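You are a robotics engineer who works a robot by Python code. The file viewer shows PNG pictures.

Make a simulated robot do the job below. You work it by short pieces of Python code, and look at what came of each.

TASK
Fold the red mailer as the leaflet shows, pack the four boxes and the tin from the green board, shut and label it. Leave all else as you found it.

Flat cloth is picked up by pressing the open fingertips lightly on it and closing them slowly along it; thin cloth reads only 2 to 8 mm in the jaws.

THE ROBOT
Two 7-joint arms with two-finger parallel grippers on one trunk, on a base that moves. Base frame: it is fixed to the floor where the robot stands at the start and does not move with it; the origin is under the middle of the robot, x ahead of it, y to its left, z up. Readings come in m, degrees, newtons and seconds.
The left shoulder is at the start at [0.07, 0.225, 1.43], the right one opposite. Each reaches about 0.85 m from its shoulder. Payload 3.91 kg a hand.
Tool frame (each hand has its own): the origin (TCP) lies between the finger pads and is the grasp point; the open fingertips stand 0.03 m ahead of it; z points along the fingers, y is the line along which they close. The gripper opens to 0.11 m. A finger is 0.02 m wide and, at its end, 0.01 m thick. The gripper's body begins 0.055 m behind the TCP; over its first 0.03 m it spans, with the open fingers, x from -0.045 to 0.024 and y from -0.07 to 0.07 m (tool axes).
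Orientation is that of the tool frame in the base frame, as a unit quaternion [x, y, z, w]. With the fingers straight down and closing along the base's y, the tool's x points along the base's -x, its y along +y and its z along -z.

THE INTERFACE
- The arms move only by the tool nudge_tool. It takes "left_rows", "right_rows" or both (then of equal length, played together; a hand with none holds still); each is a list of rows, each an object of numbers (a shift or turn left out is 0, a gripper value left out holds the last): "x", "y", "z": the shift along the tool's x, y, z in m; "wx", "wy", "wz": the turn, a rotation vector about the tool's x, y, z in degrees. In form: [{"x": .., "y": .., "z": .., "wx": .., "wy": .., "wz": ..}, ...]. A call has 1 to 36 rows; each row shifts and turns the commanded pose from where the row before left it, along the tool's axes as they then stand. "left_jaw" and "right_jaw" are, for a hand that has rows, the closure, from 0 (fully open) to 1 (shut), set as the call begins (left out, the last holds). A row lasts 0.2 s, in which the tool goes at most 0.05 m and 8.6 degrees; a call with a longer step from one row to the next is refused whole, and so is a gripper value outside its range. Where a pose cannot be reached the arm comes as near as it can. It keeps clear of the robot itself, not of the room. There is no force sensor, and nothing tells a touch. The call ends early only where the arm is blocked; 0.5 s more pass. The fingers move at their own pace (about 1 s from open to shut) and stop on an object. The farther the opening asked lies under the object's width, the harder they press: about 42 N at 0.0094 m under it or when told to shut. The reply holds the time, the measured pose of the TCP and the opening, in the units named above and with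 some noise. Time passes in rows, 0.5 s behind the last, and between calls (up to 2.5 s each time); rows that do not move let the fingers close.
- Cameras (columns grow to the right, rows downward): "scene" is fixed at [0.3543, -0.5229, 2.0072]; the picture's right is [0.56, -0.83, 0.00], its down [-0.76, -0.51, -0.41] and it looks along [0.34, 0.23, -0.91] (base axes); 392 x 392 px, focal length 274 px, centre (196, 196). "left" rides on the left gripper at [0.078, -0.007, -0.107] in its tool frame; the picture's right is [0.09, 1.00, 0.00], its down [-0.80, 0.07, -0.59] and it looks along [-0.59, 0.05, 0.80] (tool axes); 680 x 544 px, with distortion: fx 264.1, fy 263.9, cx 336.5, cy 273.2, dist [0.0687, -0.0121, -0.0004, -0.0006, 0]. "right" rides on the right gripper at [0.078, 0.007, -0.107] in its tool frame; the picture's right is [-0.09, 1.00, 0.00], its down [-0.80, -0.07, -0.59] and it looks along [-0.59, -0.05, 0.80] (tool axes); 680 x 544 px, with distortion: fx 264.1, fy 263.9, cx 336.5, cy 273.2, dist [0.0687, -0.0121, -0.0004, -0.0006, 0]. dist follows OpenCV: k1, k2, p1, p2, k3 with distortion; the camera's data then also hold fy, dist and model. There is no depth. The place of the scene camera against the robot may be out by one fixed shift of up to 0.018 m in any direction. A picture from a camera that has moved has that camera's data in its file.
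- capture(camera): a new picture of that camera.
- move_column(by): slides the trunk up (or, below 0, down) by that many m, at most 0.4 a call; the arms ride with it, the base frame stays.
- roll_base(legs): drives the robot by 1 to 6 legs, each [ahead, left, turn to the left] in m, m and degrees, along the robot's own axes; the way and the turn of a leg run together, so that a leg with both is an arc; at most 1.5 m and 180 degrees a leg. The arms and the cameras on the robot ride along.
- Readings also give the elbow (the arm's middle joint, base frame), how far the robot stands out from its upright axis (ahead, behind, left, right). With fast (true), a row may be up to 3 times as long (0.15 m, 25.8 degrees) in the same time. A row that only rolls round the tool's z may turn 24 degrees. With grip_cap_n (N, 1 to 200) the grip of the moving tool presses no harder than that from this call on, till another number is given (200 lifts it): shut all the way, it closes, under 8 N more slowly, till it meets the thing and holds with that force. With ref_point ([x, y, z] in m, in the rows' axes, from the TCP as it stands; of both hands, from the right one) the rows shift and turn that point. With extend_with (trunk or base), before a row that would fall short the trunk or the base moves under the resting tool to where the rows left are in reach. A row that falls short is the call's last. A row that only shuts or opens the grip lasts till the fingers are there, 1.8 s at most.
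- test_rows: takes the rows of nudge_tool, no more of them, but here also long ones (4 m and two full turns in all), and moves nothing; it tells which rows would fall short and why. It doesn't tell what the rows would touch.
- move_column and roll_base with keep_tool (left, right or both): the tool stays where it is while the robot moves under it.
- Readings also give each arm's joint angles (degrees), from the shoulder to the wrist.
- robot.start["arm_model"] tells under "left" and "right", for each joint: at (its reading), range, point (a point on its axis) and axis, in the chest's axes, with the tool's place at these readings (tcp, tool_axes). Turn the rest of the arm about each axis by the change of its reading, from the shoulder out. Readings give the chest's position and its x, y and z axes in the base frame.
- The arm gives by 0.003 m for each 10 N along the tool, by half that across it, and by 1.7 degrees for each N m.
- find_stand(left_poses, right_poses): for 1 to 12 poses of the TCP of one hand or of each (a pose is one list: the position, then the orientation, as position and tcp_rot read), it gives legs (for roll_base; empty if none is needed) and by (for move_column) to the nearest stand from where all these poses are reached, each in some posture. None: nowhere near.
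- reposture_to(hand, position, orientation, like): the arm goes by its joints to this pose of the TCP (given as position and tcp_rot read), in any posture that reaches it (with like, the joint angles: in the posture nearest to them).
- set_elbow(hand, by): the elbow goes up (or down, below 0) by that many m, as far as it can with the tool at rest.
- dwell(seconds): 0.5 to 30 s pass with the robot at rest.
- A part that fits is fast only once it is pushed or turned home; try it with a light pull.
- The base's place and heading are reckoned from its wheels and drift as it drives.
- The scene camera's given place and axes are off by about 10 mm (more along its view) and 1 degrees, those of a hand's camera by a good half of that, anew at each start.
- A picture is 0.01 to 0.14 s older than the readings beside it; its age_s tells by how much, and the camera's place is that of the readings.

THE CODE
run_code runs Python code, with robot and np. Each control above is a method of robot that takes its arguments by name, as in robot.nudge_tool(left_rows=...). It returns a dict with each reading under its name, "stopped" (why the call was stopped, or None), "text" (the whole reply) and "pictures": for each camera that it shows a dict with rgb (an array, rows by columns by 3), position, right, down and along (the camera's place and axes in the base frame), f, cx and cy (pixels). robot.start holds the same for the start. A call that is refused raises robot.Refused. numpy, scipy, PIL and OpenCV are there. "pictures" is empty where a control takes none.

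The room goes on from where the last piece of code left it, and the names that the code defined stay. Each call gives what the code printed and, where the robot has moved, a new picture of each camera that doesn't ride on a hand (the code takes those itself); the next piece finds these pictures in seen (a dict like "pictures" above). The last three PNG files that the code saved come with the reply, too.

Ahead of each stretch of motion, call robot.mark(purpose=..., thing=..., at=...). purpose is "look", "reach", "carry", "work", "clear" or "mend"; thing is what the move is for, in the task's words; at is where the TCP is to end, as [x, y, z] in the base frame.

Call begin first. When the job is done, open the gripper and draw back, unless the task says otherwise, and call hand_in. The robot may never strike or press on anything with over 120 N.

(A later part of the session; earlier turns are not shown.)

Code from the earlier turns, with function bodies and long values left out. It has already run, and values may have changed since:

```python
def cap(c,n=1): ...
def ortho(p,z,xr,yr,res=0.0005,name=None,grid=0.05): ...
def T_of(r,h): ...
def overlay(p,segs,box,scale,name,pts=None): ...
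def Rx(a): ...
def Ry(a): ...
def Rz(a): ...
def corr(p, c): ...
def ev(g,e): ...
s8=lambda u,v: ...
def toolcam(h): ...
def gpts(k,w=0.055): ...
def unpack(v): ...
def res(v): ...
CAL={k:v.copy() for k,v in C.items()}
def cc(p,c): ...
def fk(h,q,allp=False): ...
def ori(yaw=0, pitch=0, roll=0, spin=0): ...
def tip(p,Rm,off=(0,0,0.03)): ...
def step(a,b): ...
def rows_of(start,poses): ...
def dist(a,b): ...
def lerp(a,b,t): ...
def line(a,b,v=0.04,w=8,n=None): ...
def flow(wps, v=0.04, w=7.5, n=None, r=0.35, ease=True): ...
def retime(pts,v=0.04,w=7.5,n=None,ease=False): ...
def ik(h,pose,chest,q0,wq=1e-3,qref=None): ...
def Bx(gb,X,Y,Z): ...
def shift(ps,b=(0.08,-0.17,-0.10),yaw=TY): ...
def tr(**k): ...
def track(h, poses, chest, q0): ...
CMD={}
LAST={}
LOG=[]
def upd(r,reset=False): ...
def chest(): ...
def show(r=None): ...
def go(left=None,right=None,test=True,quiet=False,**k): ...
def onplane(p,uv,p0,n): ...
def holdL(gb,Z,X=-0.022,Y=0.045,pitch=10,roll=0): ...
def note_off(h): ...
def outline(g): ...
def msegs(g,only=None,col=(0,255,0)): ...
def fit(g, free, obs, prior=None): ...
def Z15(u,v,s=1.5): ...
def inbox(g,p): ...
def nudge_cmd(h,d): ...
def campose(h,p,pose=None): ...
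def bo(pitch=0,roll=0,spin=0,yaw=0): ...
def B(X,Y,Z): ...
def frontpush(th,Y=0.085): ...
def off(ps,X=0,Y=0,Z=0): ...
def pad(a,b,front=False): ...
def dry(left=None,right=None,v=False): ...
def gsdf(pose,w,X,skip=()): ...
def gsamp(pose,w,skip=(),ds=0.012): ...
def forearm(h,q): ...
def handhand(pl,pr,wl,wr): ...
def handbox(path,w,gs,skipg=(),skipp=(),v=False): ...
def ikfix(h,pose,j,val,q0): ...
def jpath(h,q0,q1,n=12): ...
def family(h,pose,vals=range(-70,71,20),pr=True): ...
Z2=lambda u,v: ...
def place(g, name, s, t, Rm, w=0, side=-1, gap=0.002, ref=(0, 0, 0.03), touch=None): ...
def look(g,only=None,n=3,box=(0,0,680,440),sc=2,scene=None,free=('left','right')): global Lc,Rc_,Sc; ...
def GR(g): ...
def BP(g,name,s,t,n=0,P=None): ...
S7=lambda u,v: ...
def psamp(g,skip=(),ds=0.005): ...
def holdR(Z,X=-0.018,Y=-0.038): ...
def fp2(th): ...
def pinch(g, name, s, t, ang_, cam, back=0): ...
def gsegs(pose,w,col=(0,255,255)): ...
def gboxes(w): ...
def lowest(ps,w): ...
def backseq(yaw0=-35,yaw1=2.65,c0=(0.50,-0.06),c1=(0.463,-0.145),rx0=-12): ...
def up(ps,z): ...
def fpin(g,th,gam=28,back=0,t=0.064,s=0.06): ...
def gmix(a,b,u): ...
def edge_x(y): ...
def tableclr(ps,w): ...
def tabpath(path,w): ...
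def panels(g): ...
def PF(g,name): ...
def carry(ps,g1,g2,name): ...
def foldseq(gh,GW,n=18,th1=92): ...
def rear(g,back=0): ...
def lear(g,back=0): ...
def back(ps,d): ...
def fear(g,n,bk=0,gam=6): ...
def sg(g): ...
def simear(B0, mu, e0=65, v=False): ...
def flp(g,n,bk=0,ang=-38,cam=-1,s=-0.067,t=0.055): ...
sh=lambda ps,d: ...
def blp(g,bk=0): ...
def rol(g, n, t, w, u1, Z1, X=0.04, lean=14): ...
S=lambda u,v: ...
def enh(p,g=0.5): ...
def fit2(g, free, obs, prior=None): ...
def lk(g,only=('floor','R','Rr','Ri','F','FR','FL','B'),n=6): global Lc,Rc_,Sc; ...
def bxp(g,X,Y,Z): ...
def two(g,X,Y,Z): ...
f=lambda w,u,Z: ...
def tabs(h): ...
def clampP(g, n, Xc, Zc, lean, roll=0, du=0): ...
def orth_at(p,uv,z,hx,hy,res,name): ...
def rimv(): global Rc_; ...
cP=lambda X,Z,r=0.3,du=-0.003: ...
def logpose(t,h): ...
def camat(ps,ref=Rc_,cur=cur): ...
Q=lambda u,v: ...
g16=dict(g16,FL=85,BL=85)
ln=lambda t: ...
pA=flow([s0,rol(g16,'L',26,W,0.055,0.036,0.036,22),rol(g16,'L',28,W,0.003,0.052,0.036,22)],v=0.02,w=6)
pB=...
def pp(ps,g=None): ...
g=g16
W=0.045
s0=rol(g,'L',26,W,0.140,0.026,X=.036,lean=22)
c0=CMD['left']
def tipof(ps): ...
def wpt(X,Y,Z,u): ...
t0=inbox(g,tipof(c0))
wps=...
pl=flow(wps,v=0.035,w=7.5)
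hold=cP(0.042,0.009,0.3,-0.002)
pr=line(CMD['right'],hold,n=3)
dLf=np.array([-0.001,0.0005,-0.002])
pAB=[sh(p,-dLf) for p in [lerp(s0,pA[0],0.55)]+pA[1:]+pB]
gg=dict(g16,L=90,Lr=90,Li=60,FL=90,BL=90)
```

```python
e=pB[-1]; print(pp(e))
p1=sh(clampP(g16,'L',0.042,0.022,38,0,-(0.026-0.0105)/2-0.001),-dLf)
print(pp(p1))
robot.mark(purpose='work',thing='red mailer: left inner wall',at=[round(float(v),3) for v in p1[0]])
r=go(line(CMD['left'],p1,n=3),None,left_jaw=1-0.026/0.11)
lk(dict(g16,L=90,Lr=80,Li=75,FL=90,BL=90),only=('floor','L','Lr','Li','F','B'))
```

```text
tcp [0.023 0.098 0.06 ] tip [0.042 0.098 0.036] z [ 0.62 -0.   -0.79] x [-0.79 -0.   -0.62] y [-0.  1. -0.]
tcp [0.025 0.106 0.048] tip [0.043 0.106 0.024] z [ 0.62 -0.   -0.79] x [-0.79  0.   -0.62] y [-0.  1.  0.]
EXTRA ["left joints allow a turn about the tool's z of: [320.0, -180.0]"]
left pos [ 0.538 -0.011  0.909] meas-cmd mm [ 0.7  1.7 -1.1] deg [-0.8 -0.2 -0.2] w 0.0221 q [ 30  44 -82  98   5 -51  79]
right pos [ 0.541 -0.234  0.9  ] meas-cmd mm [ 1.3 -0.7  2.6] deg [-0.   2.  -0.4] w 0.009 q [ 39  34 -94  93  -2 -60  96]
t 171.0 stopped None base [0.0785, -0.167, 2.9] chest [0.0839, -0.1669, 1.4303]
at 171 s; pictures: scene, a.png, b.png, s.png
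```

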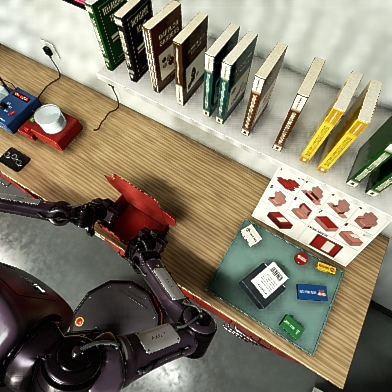

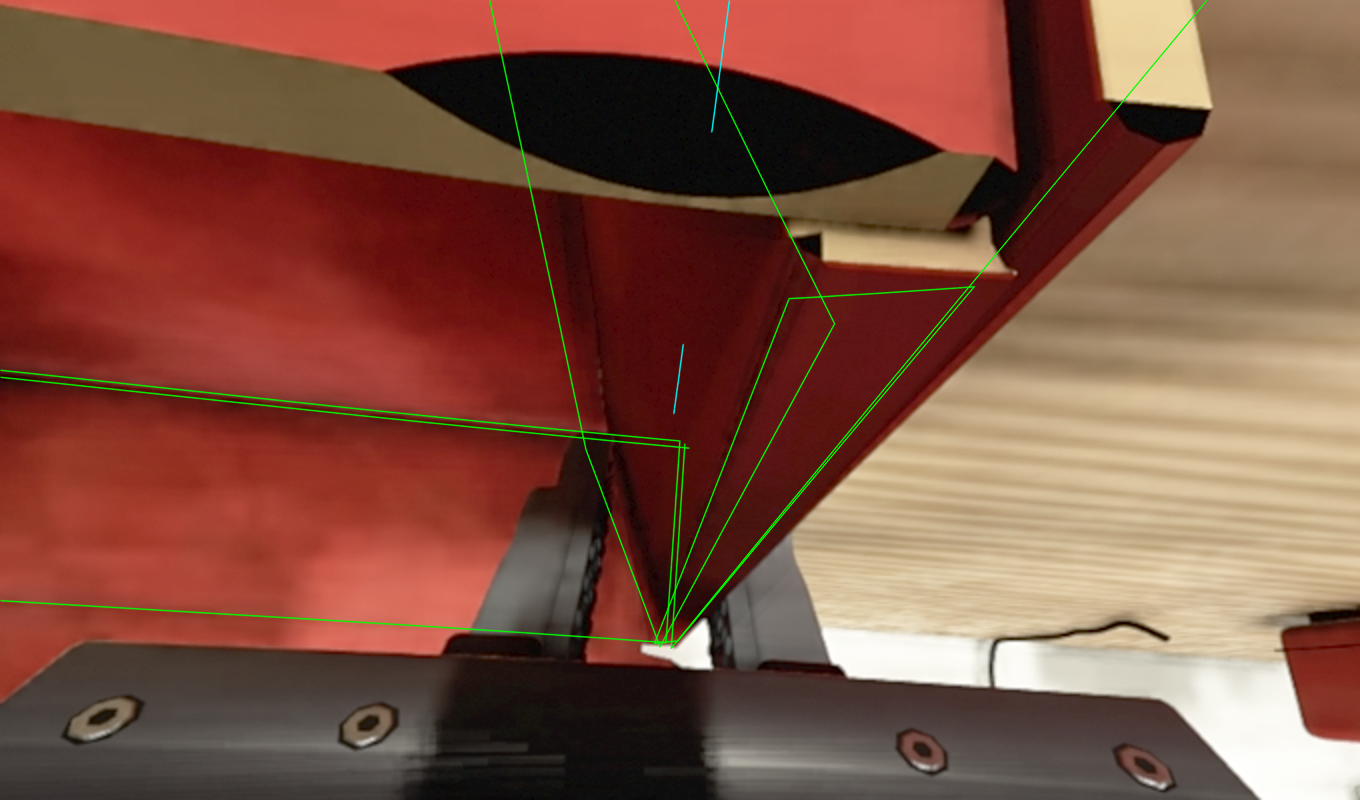

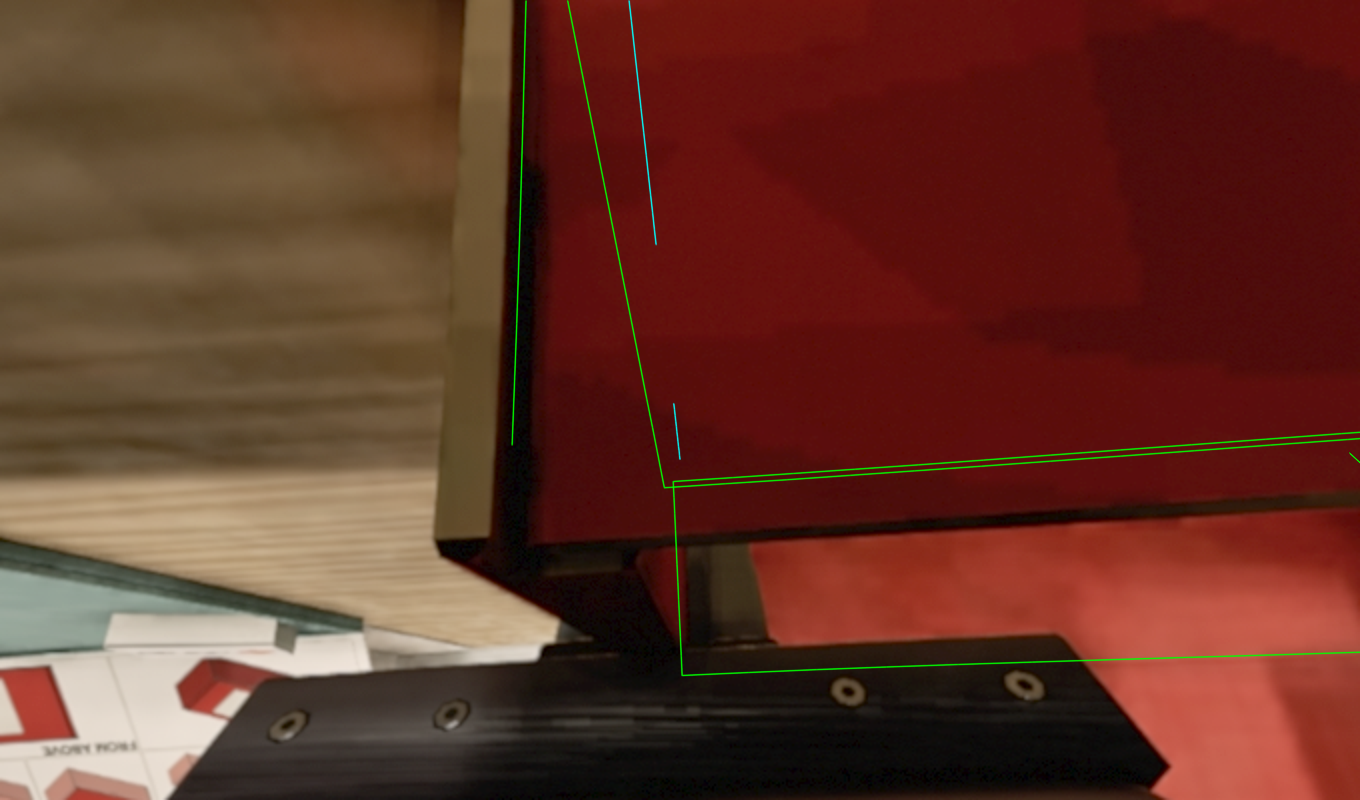

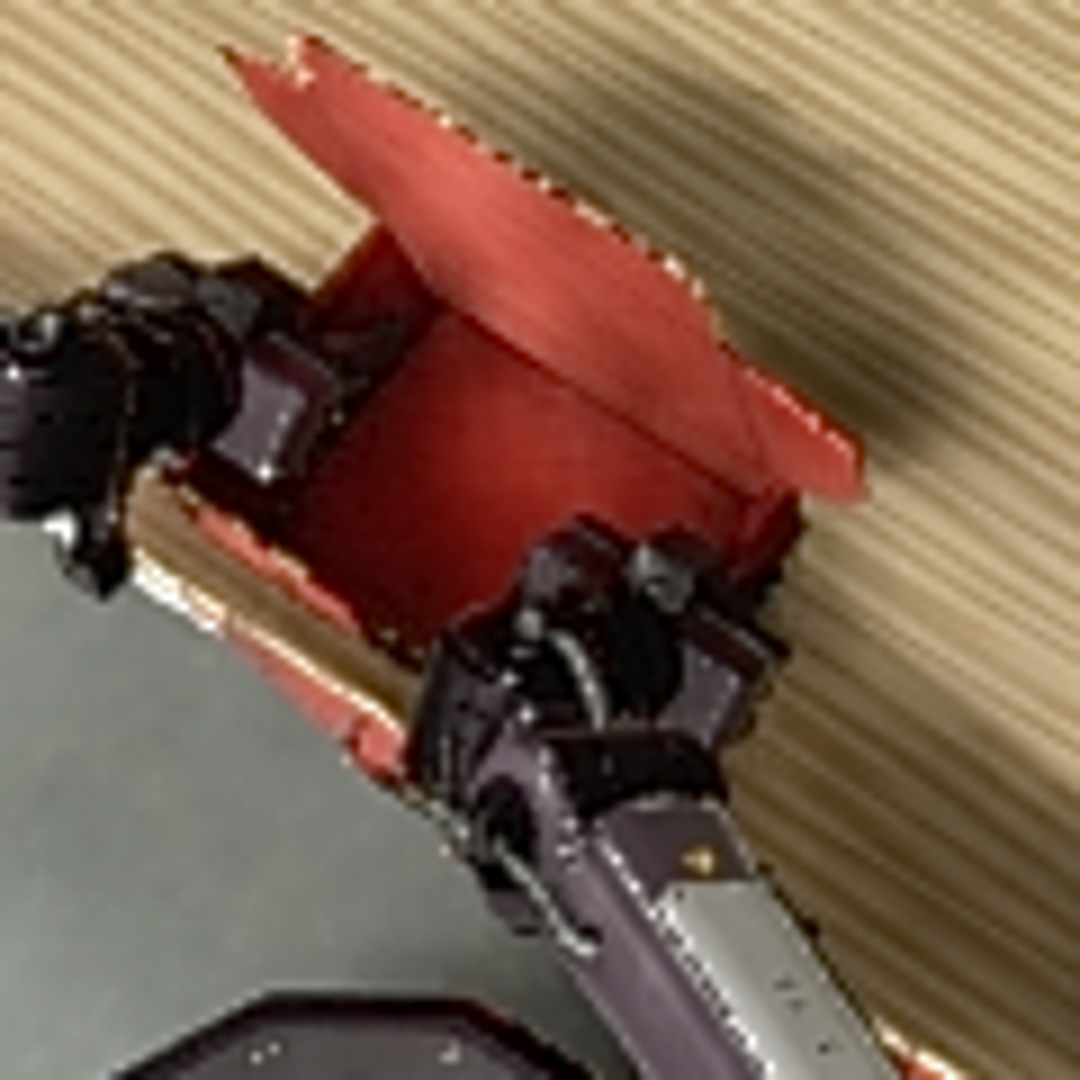

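```python
def cL(X,Z,roll,du): return sh(clampP(g16,'L',X,Z,38,roll,du),-np.array([-0.0005,0.0,-0.001]))
wps=[CMD['left'],cL(0.042,0.012,1.0,-0.002),cL(0.042,0.009,4.3,-0.002)]
p=line(wps[0],wps[1],n=3)+line(wps[1],wps[2],n=3)
robot.mark(purpose='work',thing='red mailer: left inner wall',at=[round(float(v),3) for v in p[-1][0]])
r=go(p,None,left_jaw=1-0.0091/0.11)
lk(dict(g16,L=90,Lr=90,Li=90,FL=90,BL=90),only=('floor','L','Lr','Li','F','B'))
```

```text
EXTRA ["left joints allow a turn about the tool's z of: [320.0, -190.0]"]
left pos [ 0.536 -0.005  0.903] meas-cmd mm [-0.8 -2.2  6.6] deg [-1.7 -0.3 -0.6] w 0.0124 q [ 30  42 -84  96   7 -53  76]
right pos [ 0.542 -0.234  0.899] meas-cmd mm [ 2.  -0.3  1.6] deg [ 0.1  1.4 -0.3] w 0.0091 q [ 39  34 -94  92  -1 -60  96]
t 172.5 stopped None base [0.0785, -0.167, 2.9] chest [0.0819, -0.1685, 1.431]
at 172 s; pictures: scene, a.png, b.png, s.png
```

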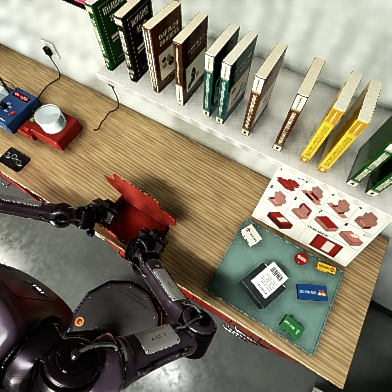

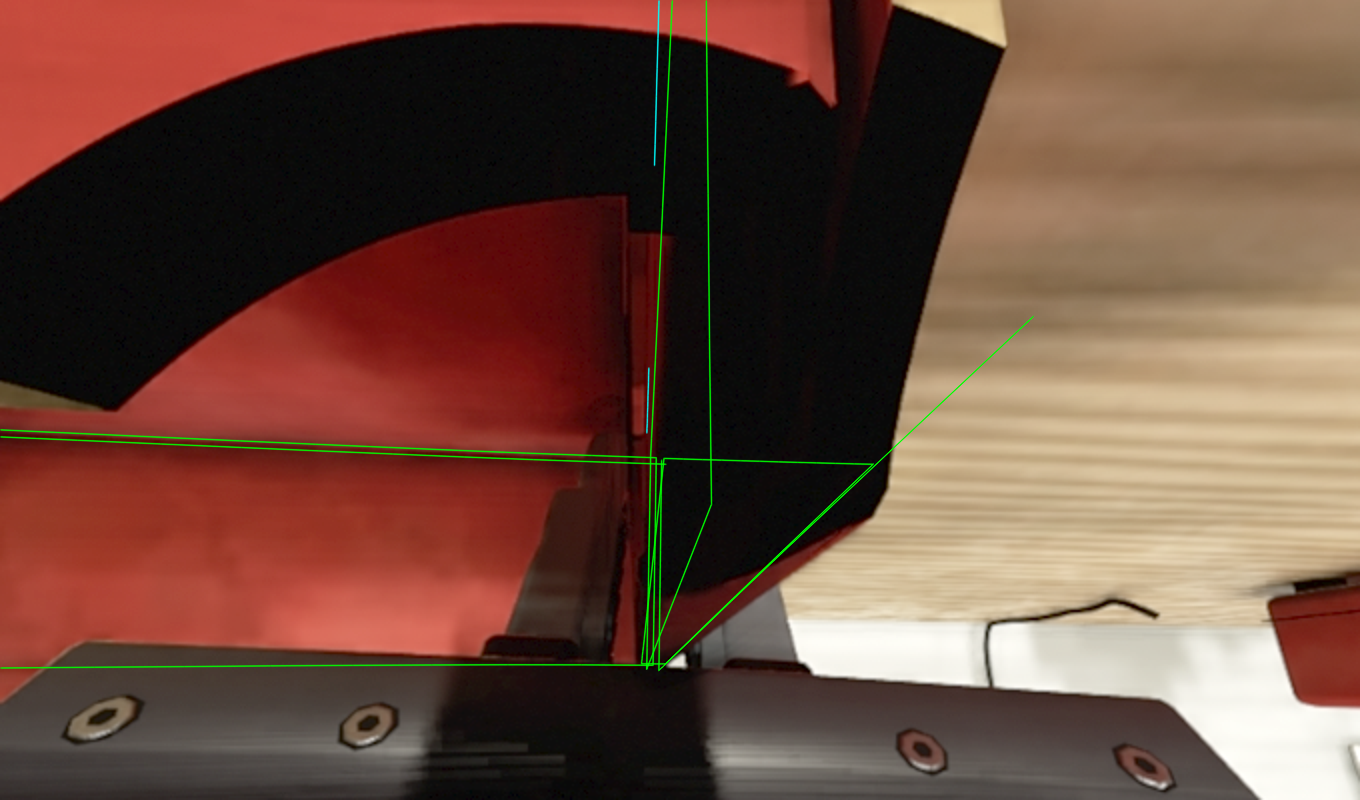

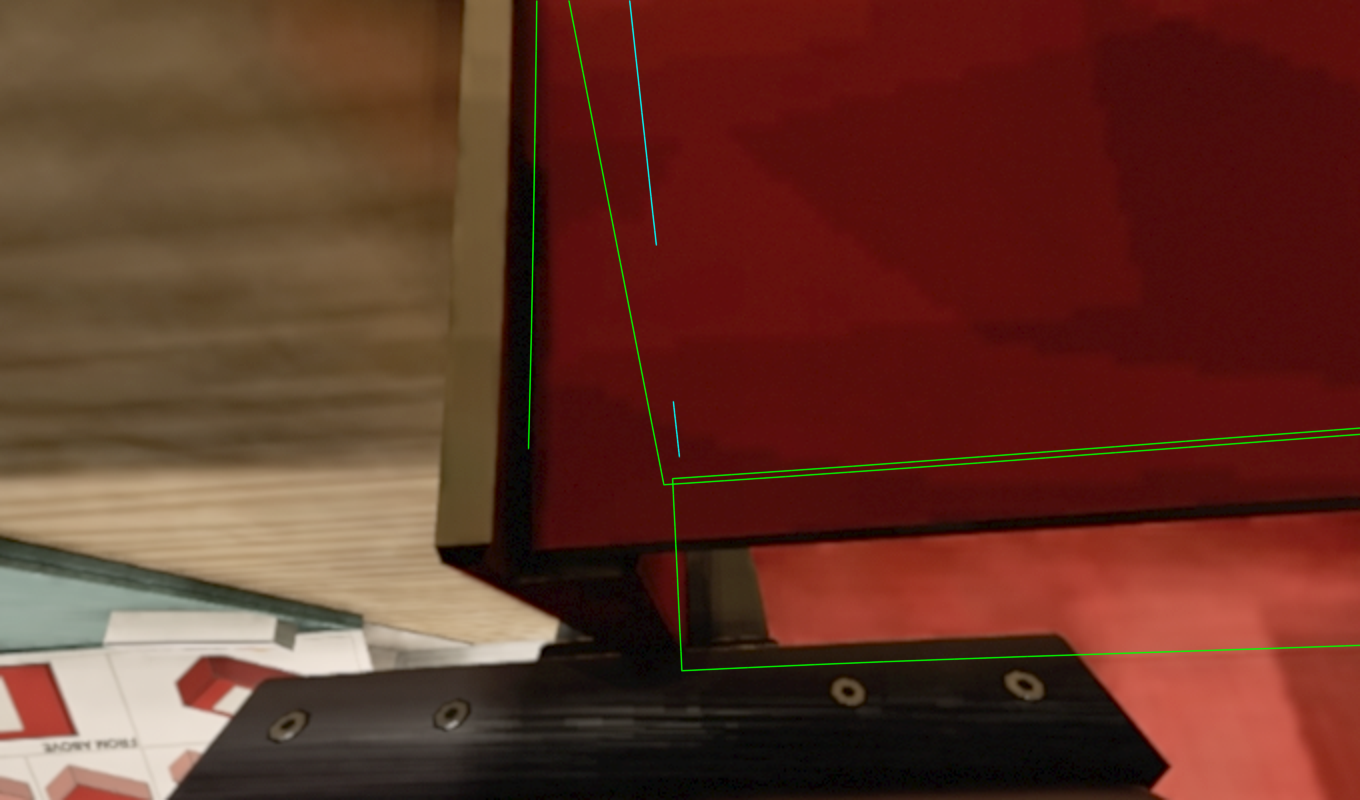

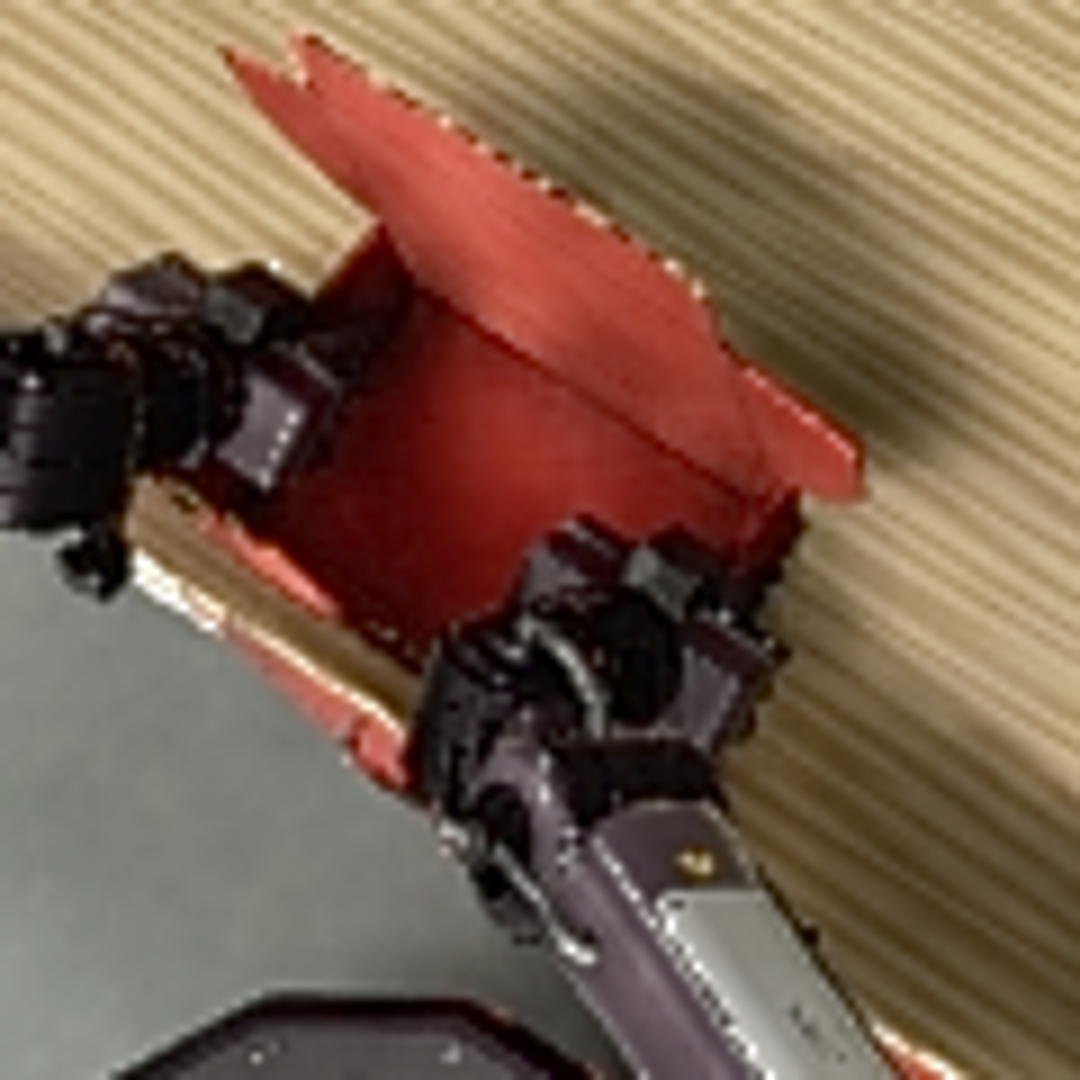

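```python
Lc=cc(cap('left',12),'left'); overlay(enh(Lc,0.45),[],(260,80,460,350),5,'a.png')
m=T_of(LAST,'left'); print('body edge',inbox(g16,m[0]+m[1]@[0.024,0,-0.055]),'tip low',inbox(g16,m[0]+m[1]@[0.0093,0,0.03]),'cam',inbox(g16,Lc['position']))
print(pp(m)); print(pp(CMD['left']))
r=robot.capture(camera='left'); print(r['text'][:900])
```

```text
body edge [-0.03   0.113  0.068] tip low [0.035 0.115 0.011] cam [-0.084  0.111  0.072]
tcp [0.023 0.114 0.04 ] tip [0.042 0.115 0.017] z [ 0.62  0.03 -0.78] x [-0.78  0.04 -0.62] y [0.01 1.   0.05]
tcp [0.024 0.116 0.034] tip [0.042 0.118 0.01 ] z [ 0.62  0.06 -0.79] x [-0.79  0.05 -0.61] y [0.   1.   0.07]
taken
at 172 s; pictures: a.png
```

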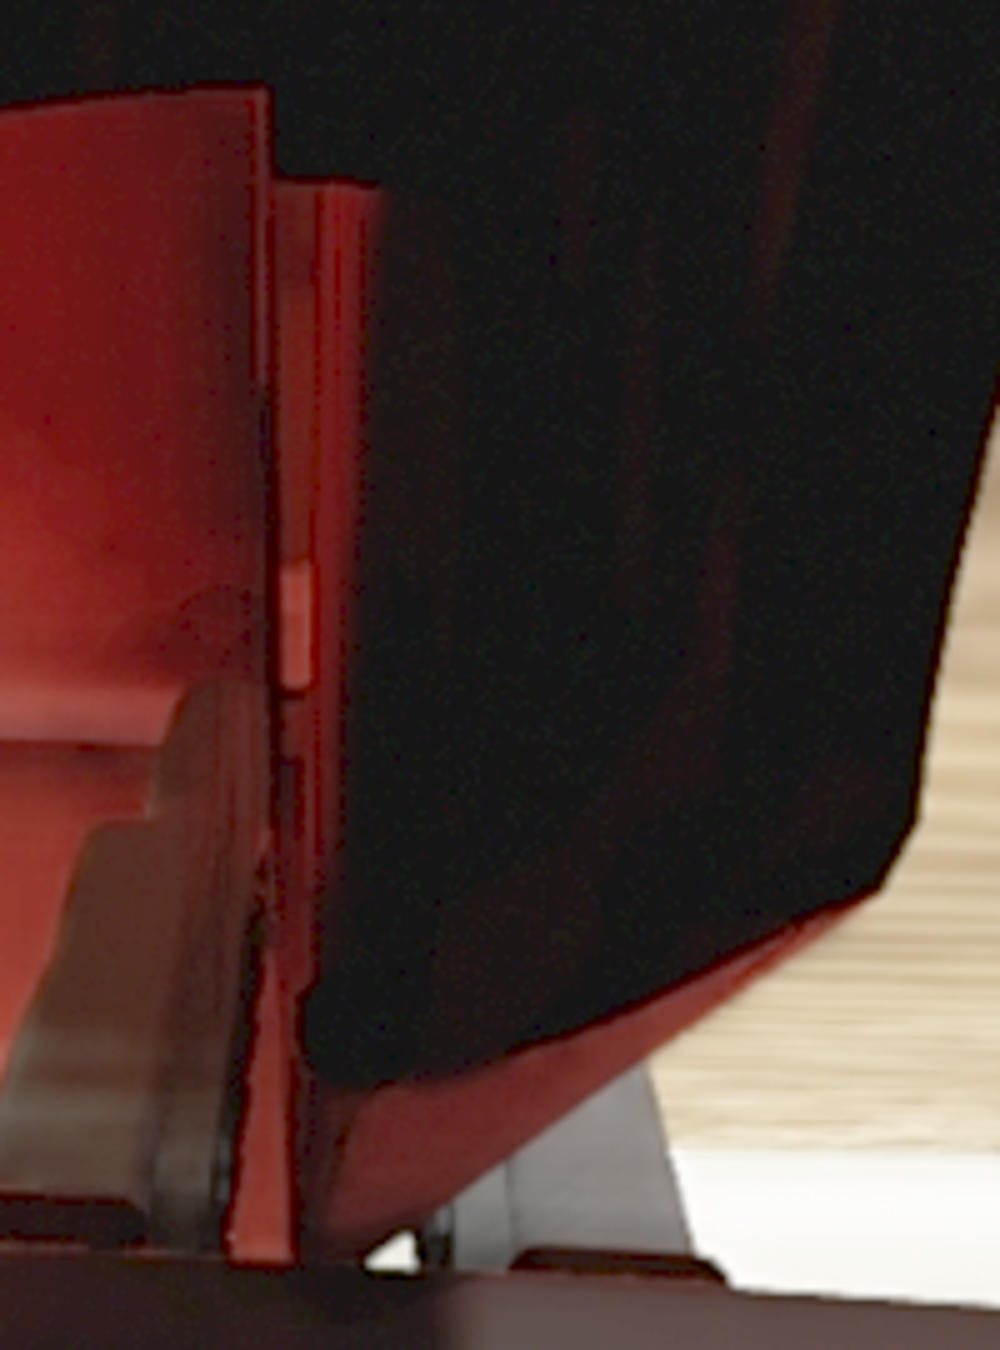

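```python
def gapv():
    global Lc
    Lc=cc(cap('left',12),'left'); overlay(enh(Lc,0.45),[],(260,80,460,350),5,'a.png')
    m=T_of(LAST,'left'); print('body edge',inbox(g16,m[0]+m[1]@[0.024,0,-0.055]),'tip low',inbox(g16,m[0]+m[1]@[0.0093,0,0.03]), 'w',robot.capture(camera='left').get('left_opening'))
p=line(CMD['left'],cL(0.042,0.012,4.3,-0.0005),n=2); p+=[p[-1]]
robot.mark(purpose='work',thing='red mailer: left inner wall',at=[round(float(v),3) for v in p[-1][0]])
r=go(p,None,left_jaw=1-0.0058/0.11)
gapv()
```

```text
EXTRA ["left joints allow a turn about the tool's z of: [320.0, -190.0]"]
left pos [ 0.536 -0.003  0.903] meas-cmd mm [-0.5 -2.   3.5] deg [-1.7 -0.1 -0.5] w 0.0099 q [ 30  43 -84  96   7 -53  76]
right pos [ 0.542 -0.234  0.899] meas-cmd mm [ 2.1 -0.2  1.9] deg [ 0.1  1.  -0.2] w 0.0091 q [ 40  34 -95  93   0 -60  96]
t 173.5 stopped None base [0.0785, -0.1671, 2.9] chest [0.0829, -0.1681, 1.4293]
body edge [-0.029  0.114  0.069] tip low [0.035 0.116 0.011] w None
at 174 s; pictures: scene, a.png
```

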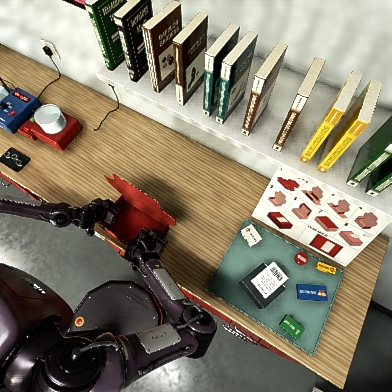

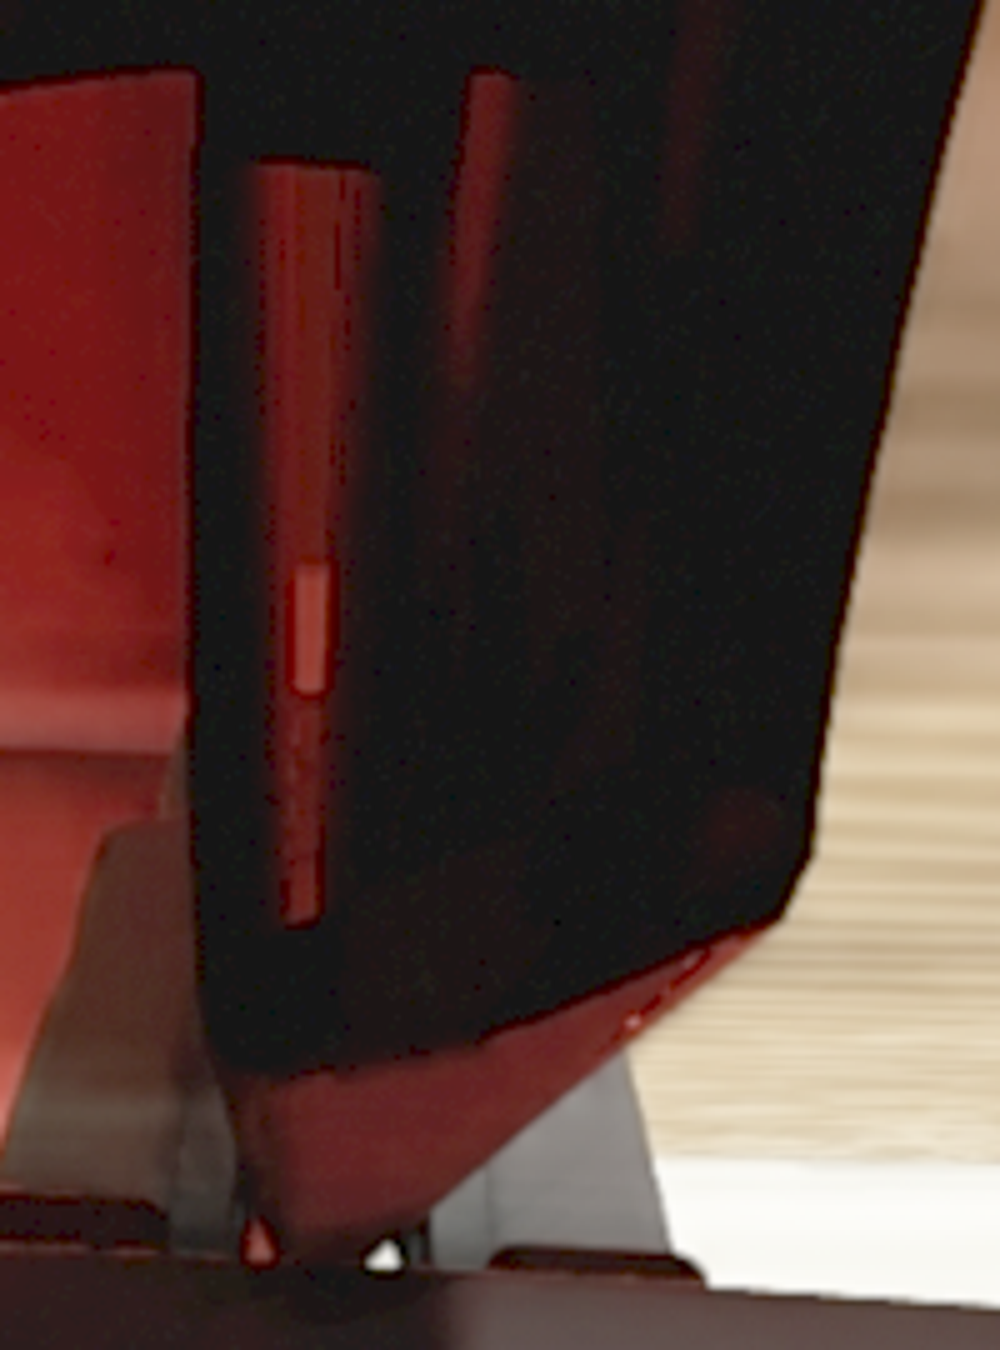

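```python
p=line(CMD['left'],cL(0.0445,-0.006,4.3,-0.001),n=4)
robot.mark(purpose='work',thing='red mailer: left wall tabs',at=[round(float(v),3) for v in p[-1][0]])
r=go(p,None)
gapv()
overlay(enh(Lc,0.6),[],(0,0,680,400),2,'b.png')
```

```text
EXTRA ["left joints allow a turn about the tool's z of: [320.0, -180.0]"]
left pos [ 0.536 -0.003  0.9  ] meas-cmd mm [-2.8 -2.7 18.2] deg [-2.1 -0.2 -0.5] w 0.0099 q [ 30  42 -83  94   6 -52  76]
right pos [ 0.542 -0.234  0.899] meas-cmd mm [ 2.1 -0.2  2.1] deg [ 0.3  1.2 -0.4] w 0.009 q [ 39  34 -94  92  -1 -59  96]
t 174.6 stopped None base [0.0784, -0.1669, 2.9] chest [0.0776, -0.1693, 1.4302]
body edge [-0.029  0.115  0.065] tip low [0.035 0.116 0.008] w None
at 175 s; pictures: scene, a.png, b.png
```

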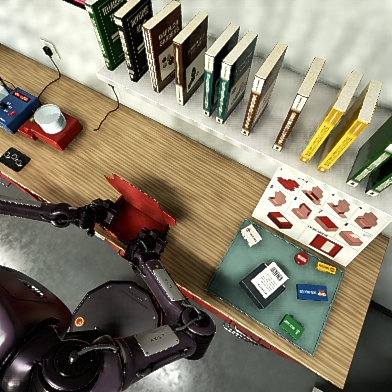

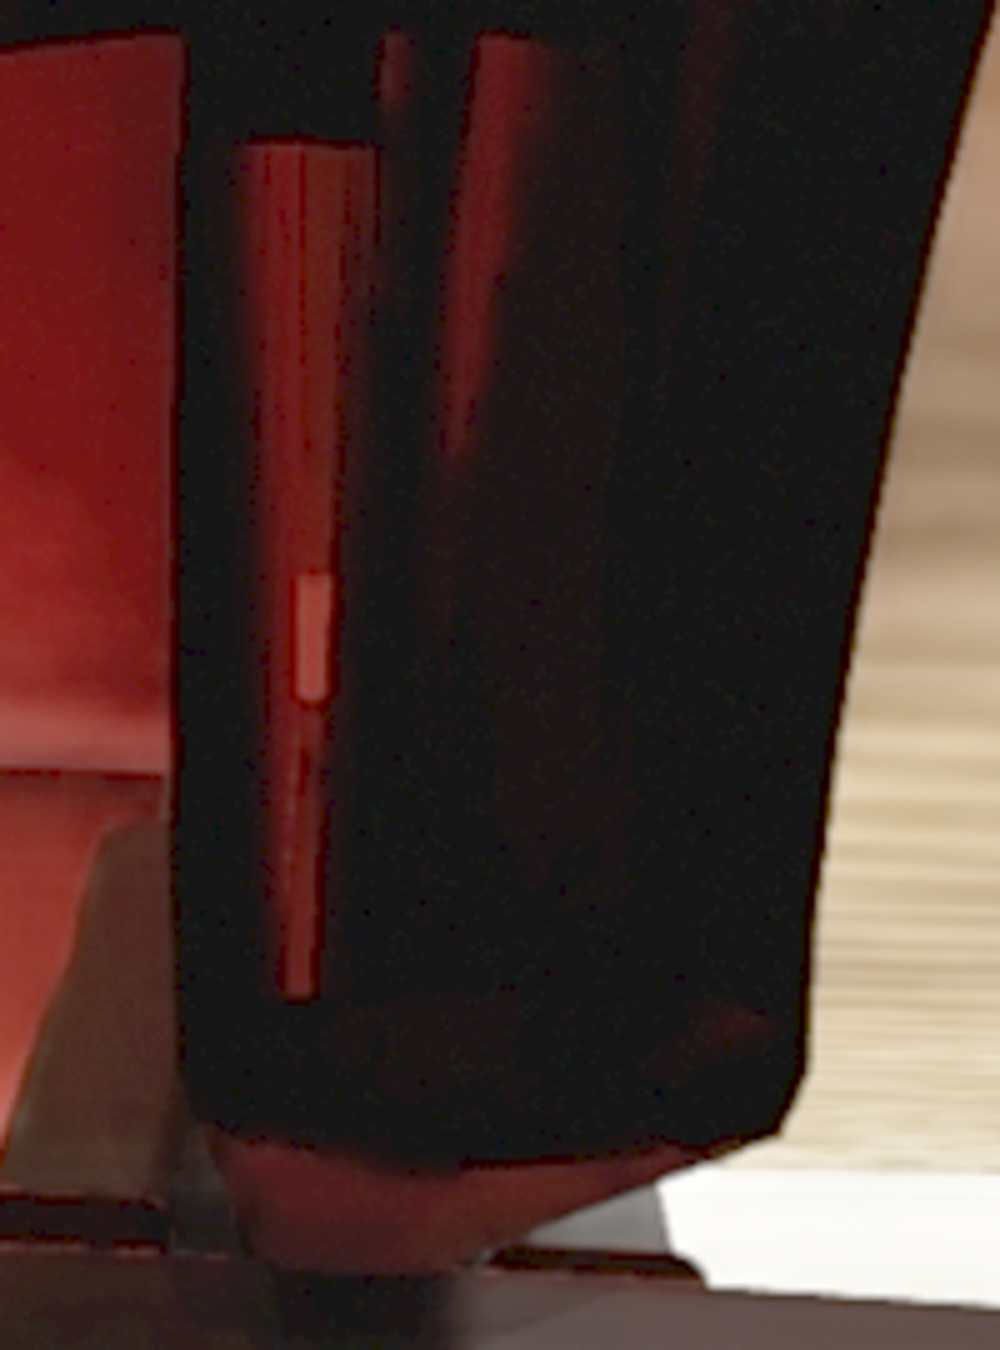

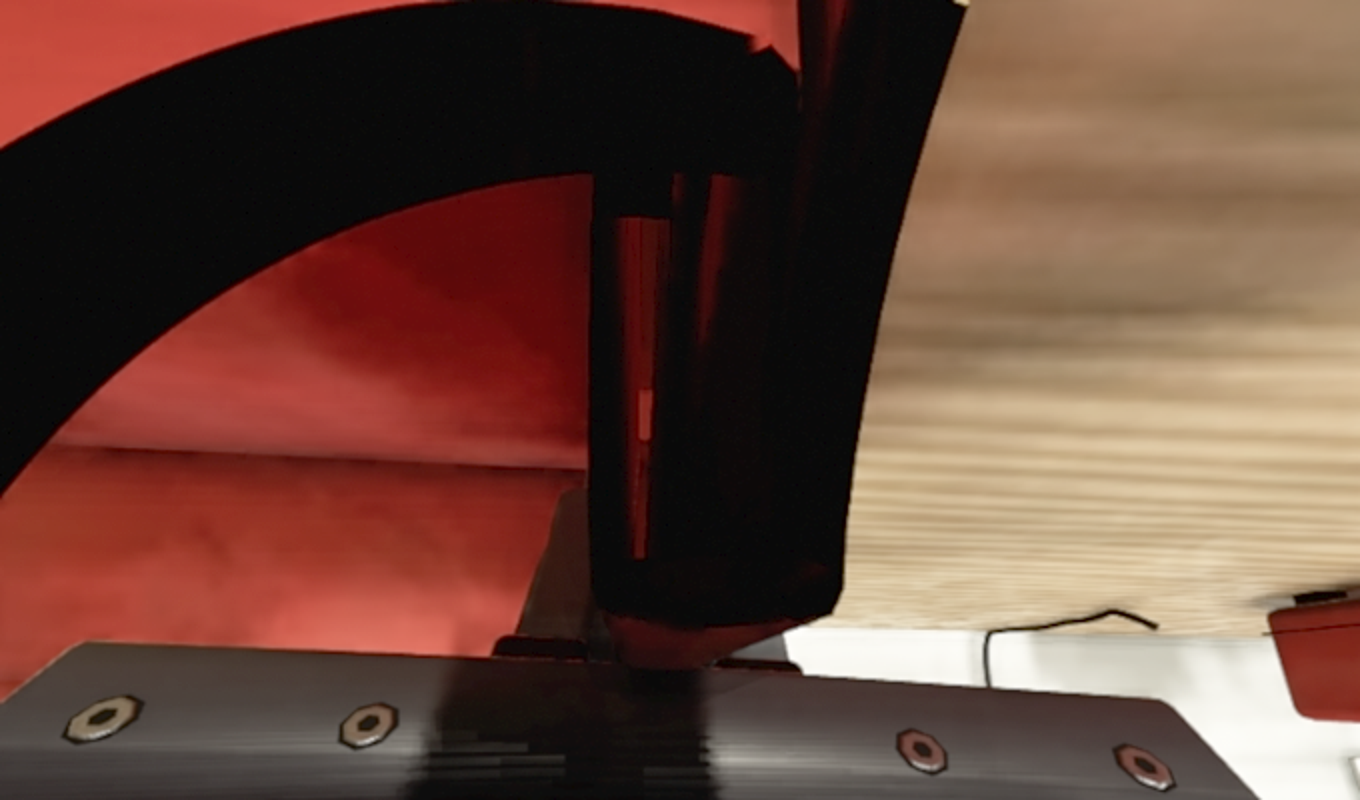

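```python
p=line(CMD['left'],cL(0.0455,-0.0105,4.3,-0.001),n=2)
robot.mark(purpose='work',thing='red mailer: left wall tabs',at=[round(float(v),3) for v in p[-1][0]])
r=go(p,None)
gapv()
```

```text
EXTRA ["left joints allow a turn about the tool's z of: [320.0, -180.0]"]
left pos [ 0.537 -0.003  0.899] meas-cmd mm [-3.2 -2.9 21.7] deg [-2.   0.3 -0.4] w 0.01 q [ 29  42 -82  94   5 -52  77]
right pos [ 0.542 -0.234  0.899] meas-cmd mm [ 2.1 -0.3  2.1] deg [ 0.3  1.2 -0.4] w 0.009 q [ 39  34 -94  92  -1 -59  96]
t 175.4 stopped None base [0.0785, -0.167, 2.9] chest [0.0765, -0.1689, 1.4318]
body edge [-0.028  0.115  0.065] tip low [0.035 0.117 0.007] w None
at 175 s; pictures: scene, a.png
```

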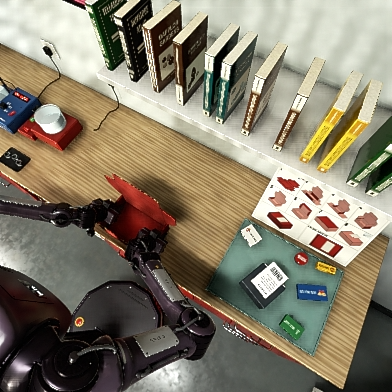

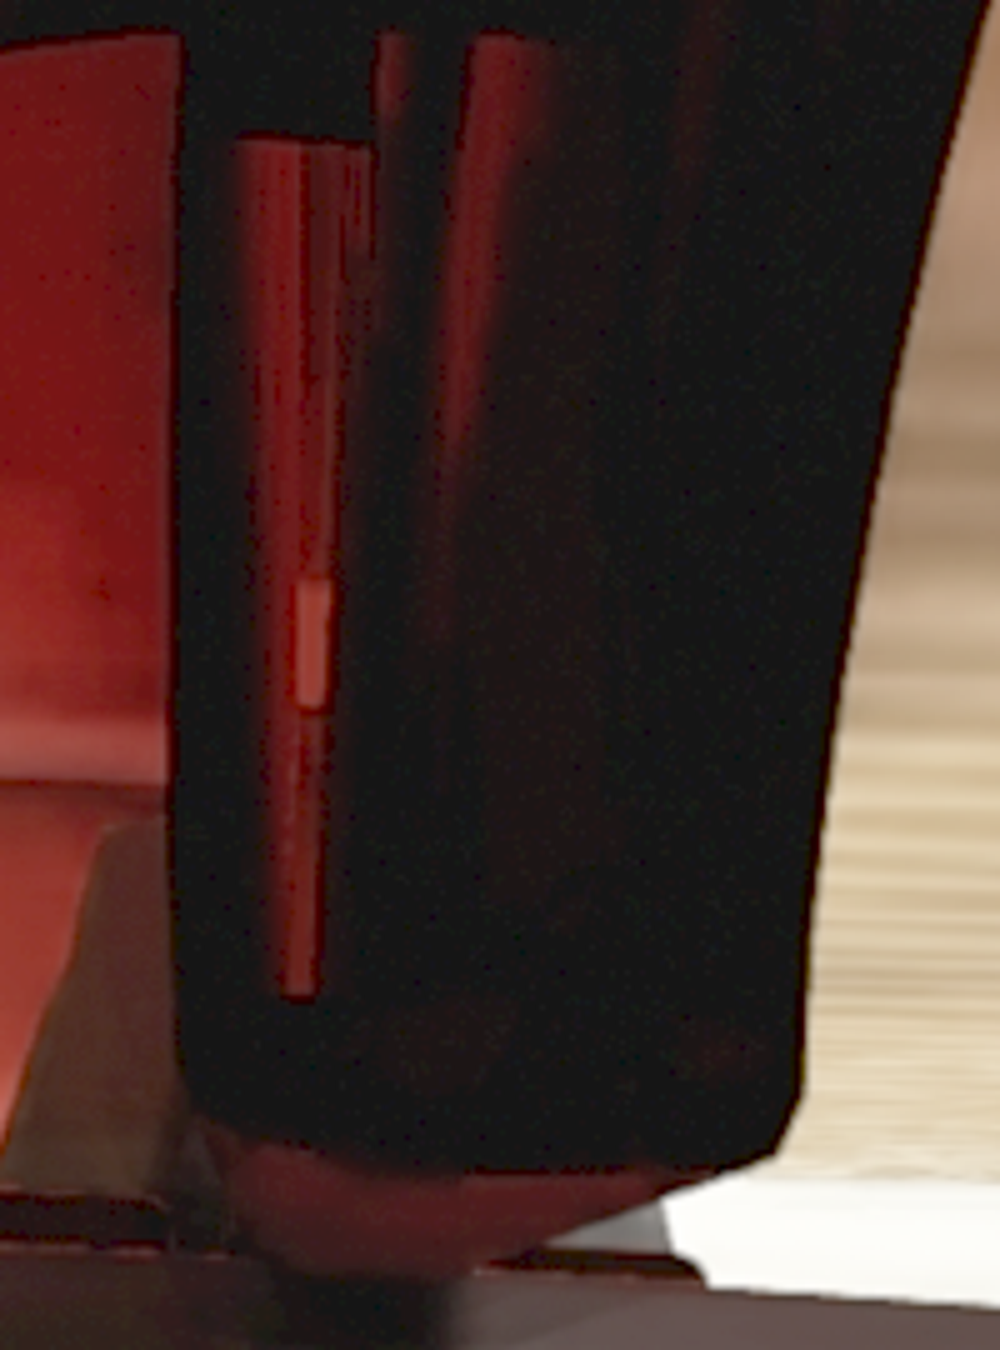

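```python
Sc=cc(cap('scene',16),'scene')
overlay(Sc,[],(200,160,392,360),6,'s.png')
print(CAL)
ortho(Sc,0.885,(0.42,0.92),(-1.0,-0.45),0.0005,'o.png',0.05)
print(LOG[-1])
```

```text
{'left': array([ 0.004,  0.001,  0.02 , -0.   ,  0.002,  0.002]), 'right': array([ 0.   , -0.002,  0.003, -0.01 ,  0.014, -0.008]), 'scene': array([-0.003,  0.006,  0.023,  0.004,  0.013, -0.003])}
clock: 175.4
left_position: [0.5366, -0.0028, 0.8989]
left_tcp_rot: [0.004, 0.946, 0.02, 0.323]
left_gripper_width: 0.01
left_joint angles: [29.4, 41.6, -82.4, 94.0, 5.1, -51.8, 76.8]
left_elbow: [0.2478, 0.2511, 1.2231]
right_position: [0.5419, -0.2339, 0.8992]
right_tcp_rot: [-0.004, 0.949, 0.001, 0.316]
right_gripper_width: 0.009
right_joint angles: [39.4, 34.1, -94.0, 91.7, -1.0, -58.9, 96.1]
right_elbow: [0.3297, -0.534, 1.2316]
left joints allow a turn about the tool's z of: [320.0, -180.0]
trunk travel left (down, up): [-0.925, 0.015]
robot x, y, heading: [0.0785, -0.167, 2.9]
stands out: [0.491, 0.265, 0.481, 0.446]
chest position: [0.0765, -0.1689, 1.4318]
chest axes: [[0.9986, 0.0521, 0.0029], [-0.0521, 0.9986, 0.0003], [-0.0028, -0.0004, 1.0]]
at 175 s; pictures: s.png, o.png
```

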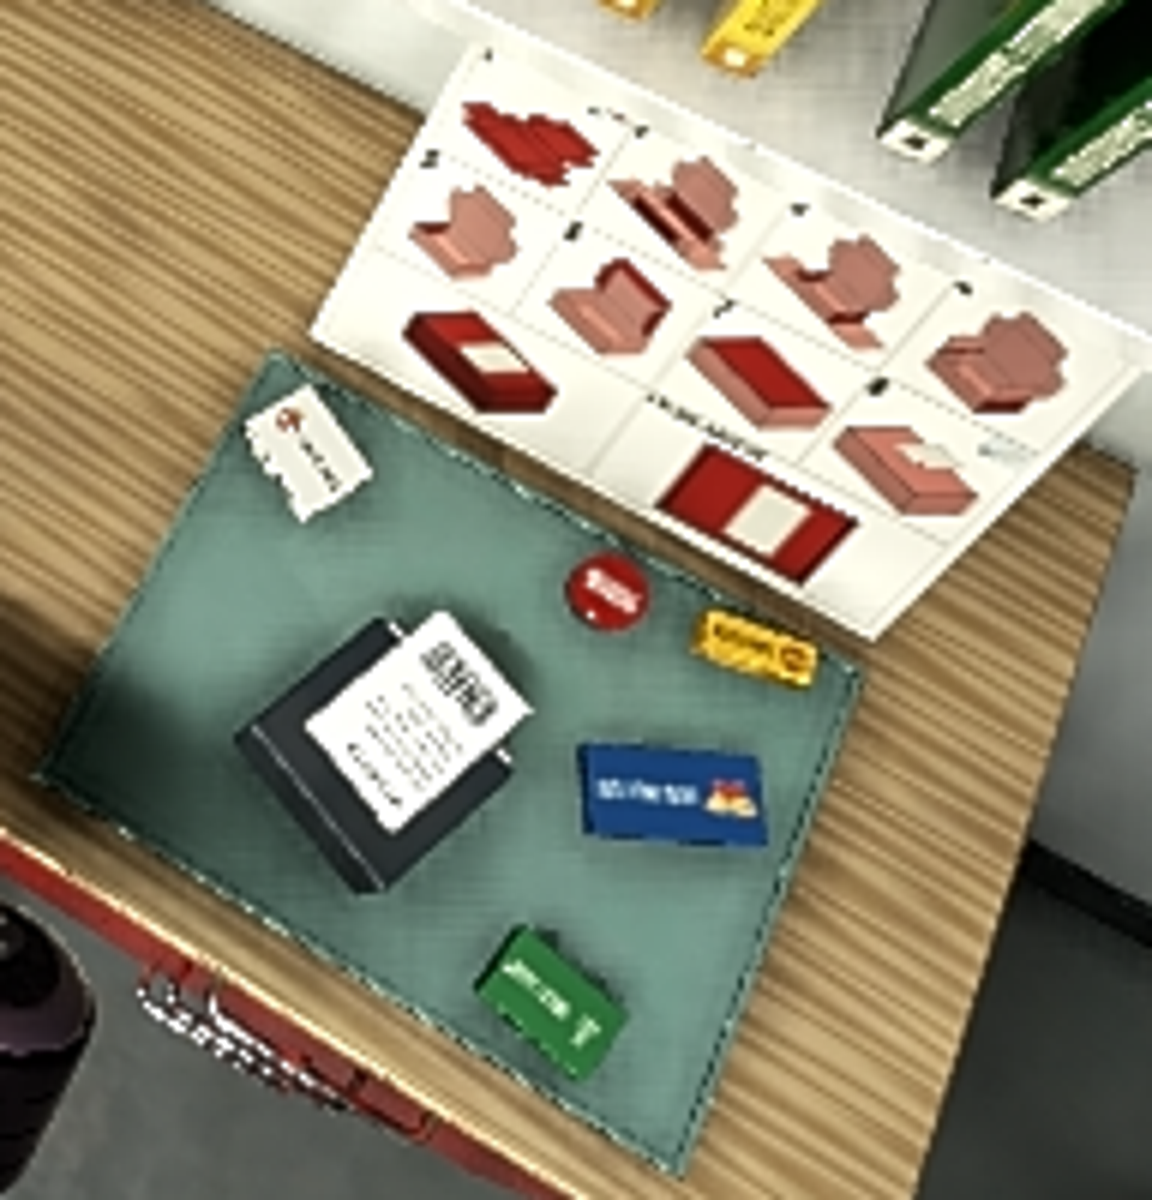

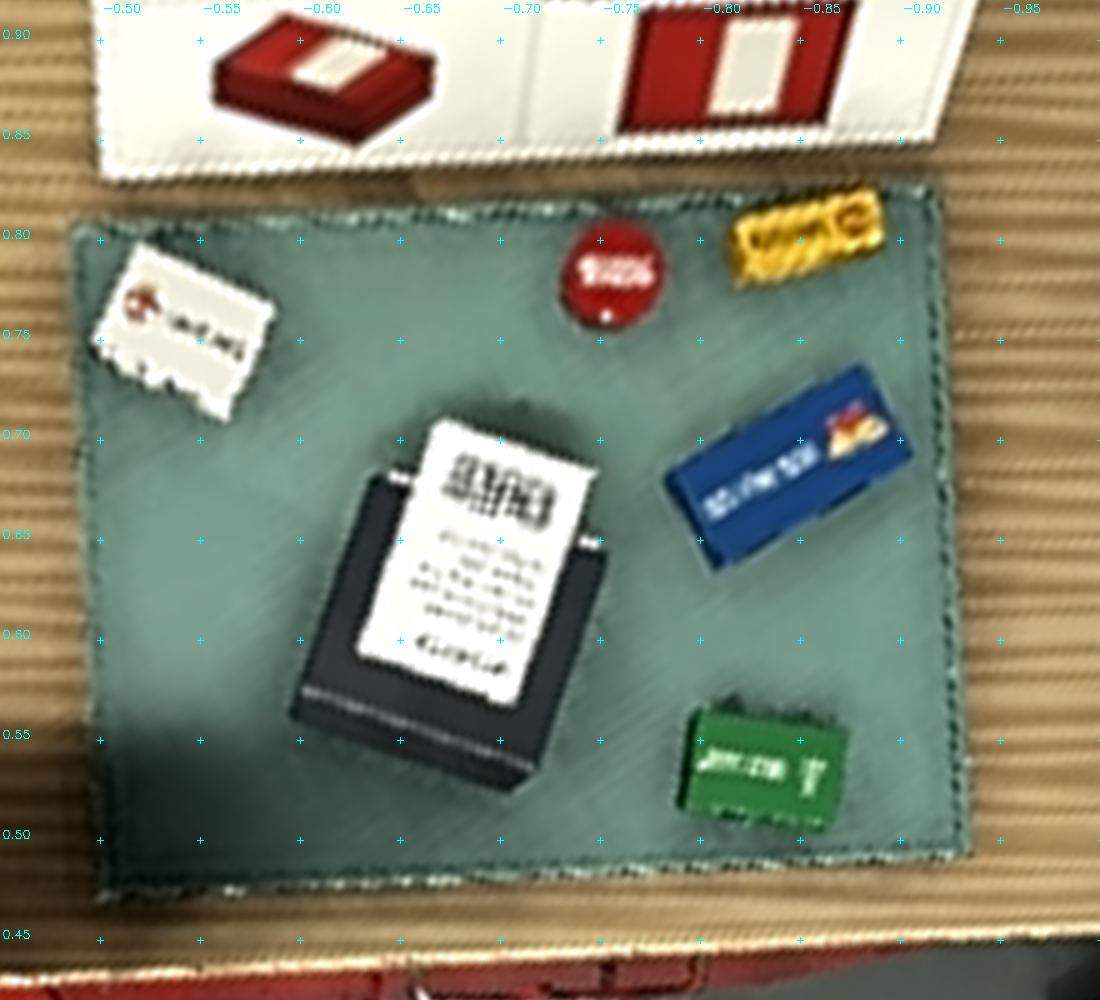

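```python
overlay(enh(Sc,1.6),[],(0,0,260,200),5,'s.png')
overlay(enh(Sc,1.6),[],(190,80,392,300),5,'a.png')
```

```text
at 175 s; pictures: s.png, a.png
```

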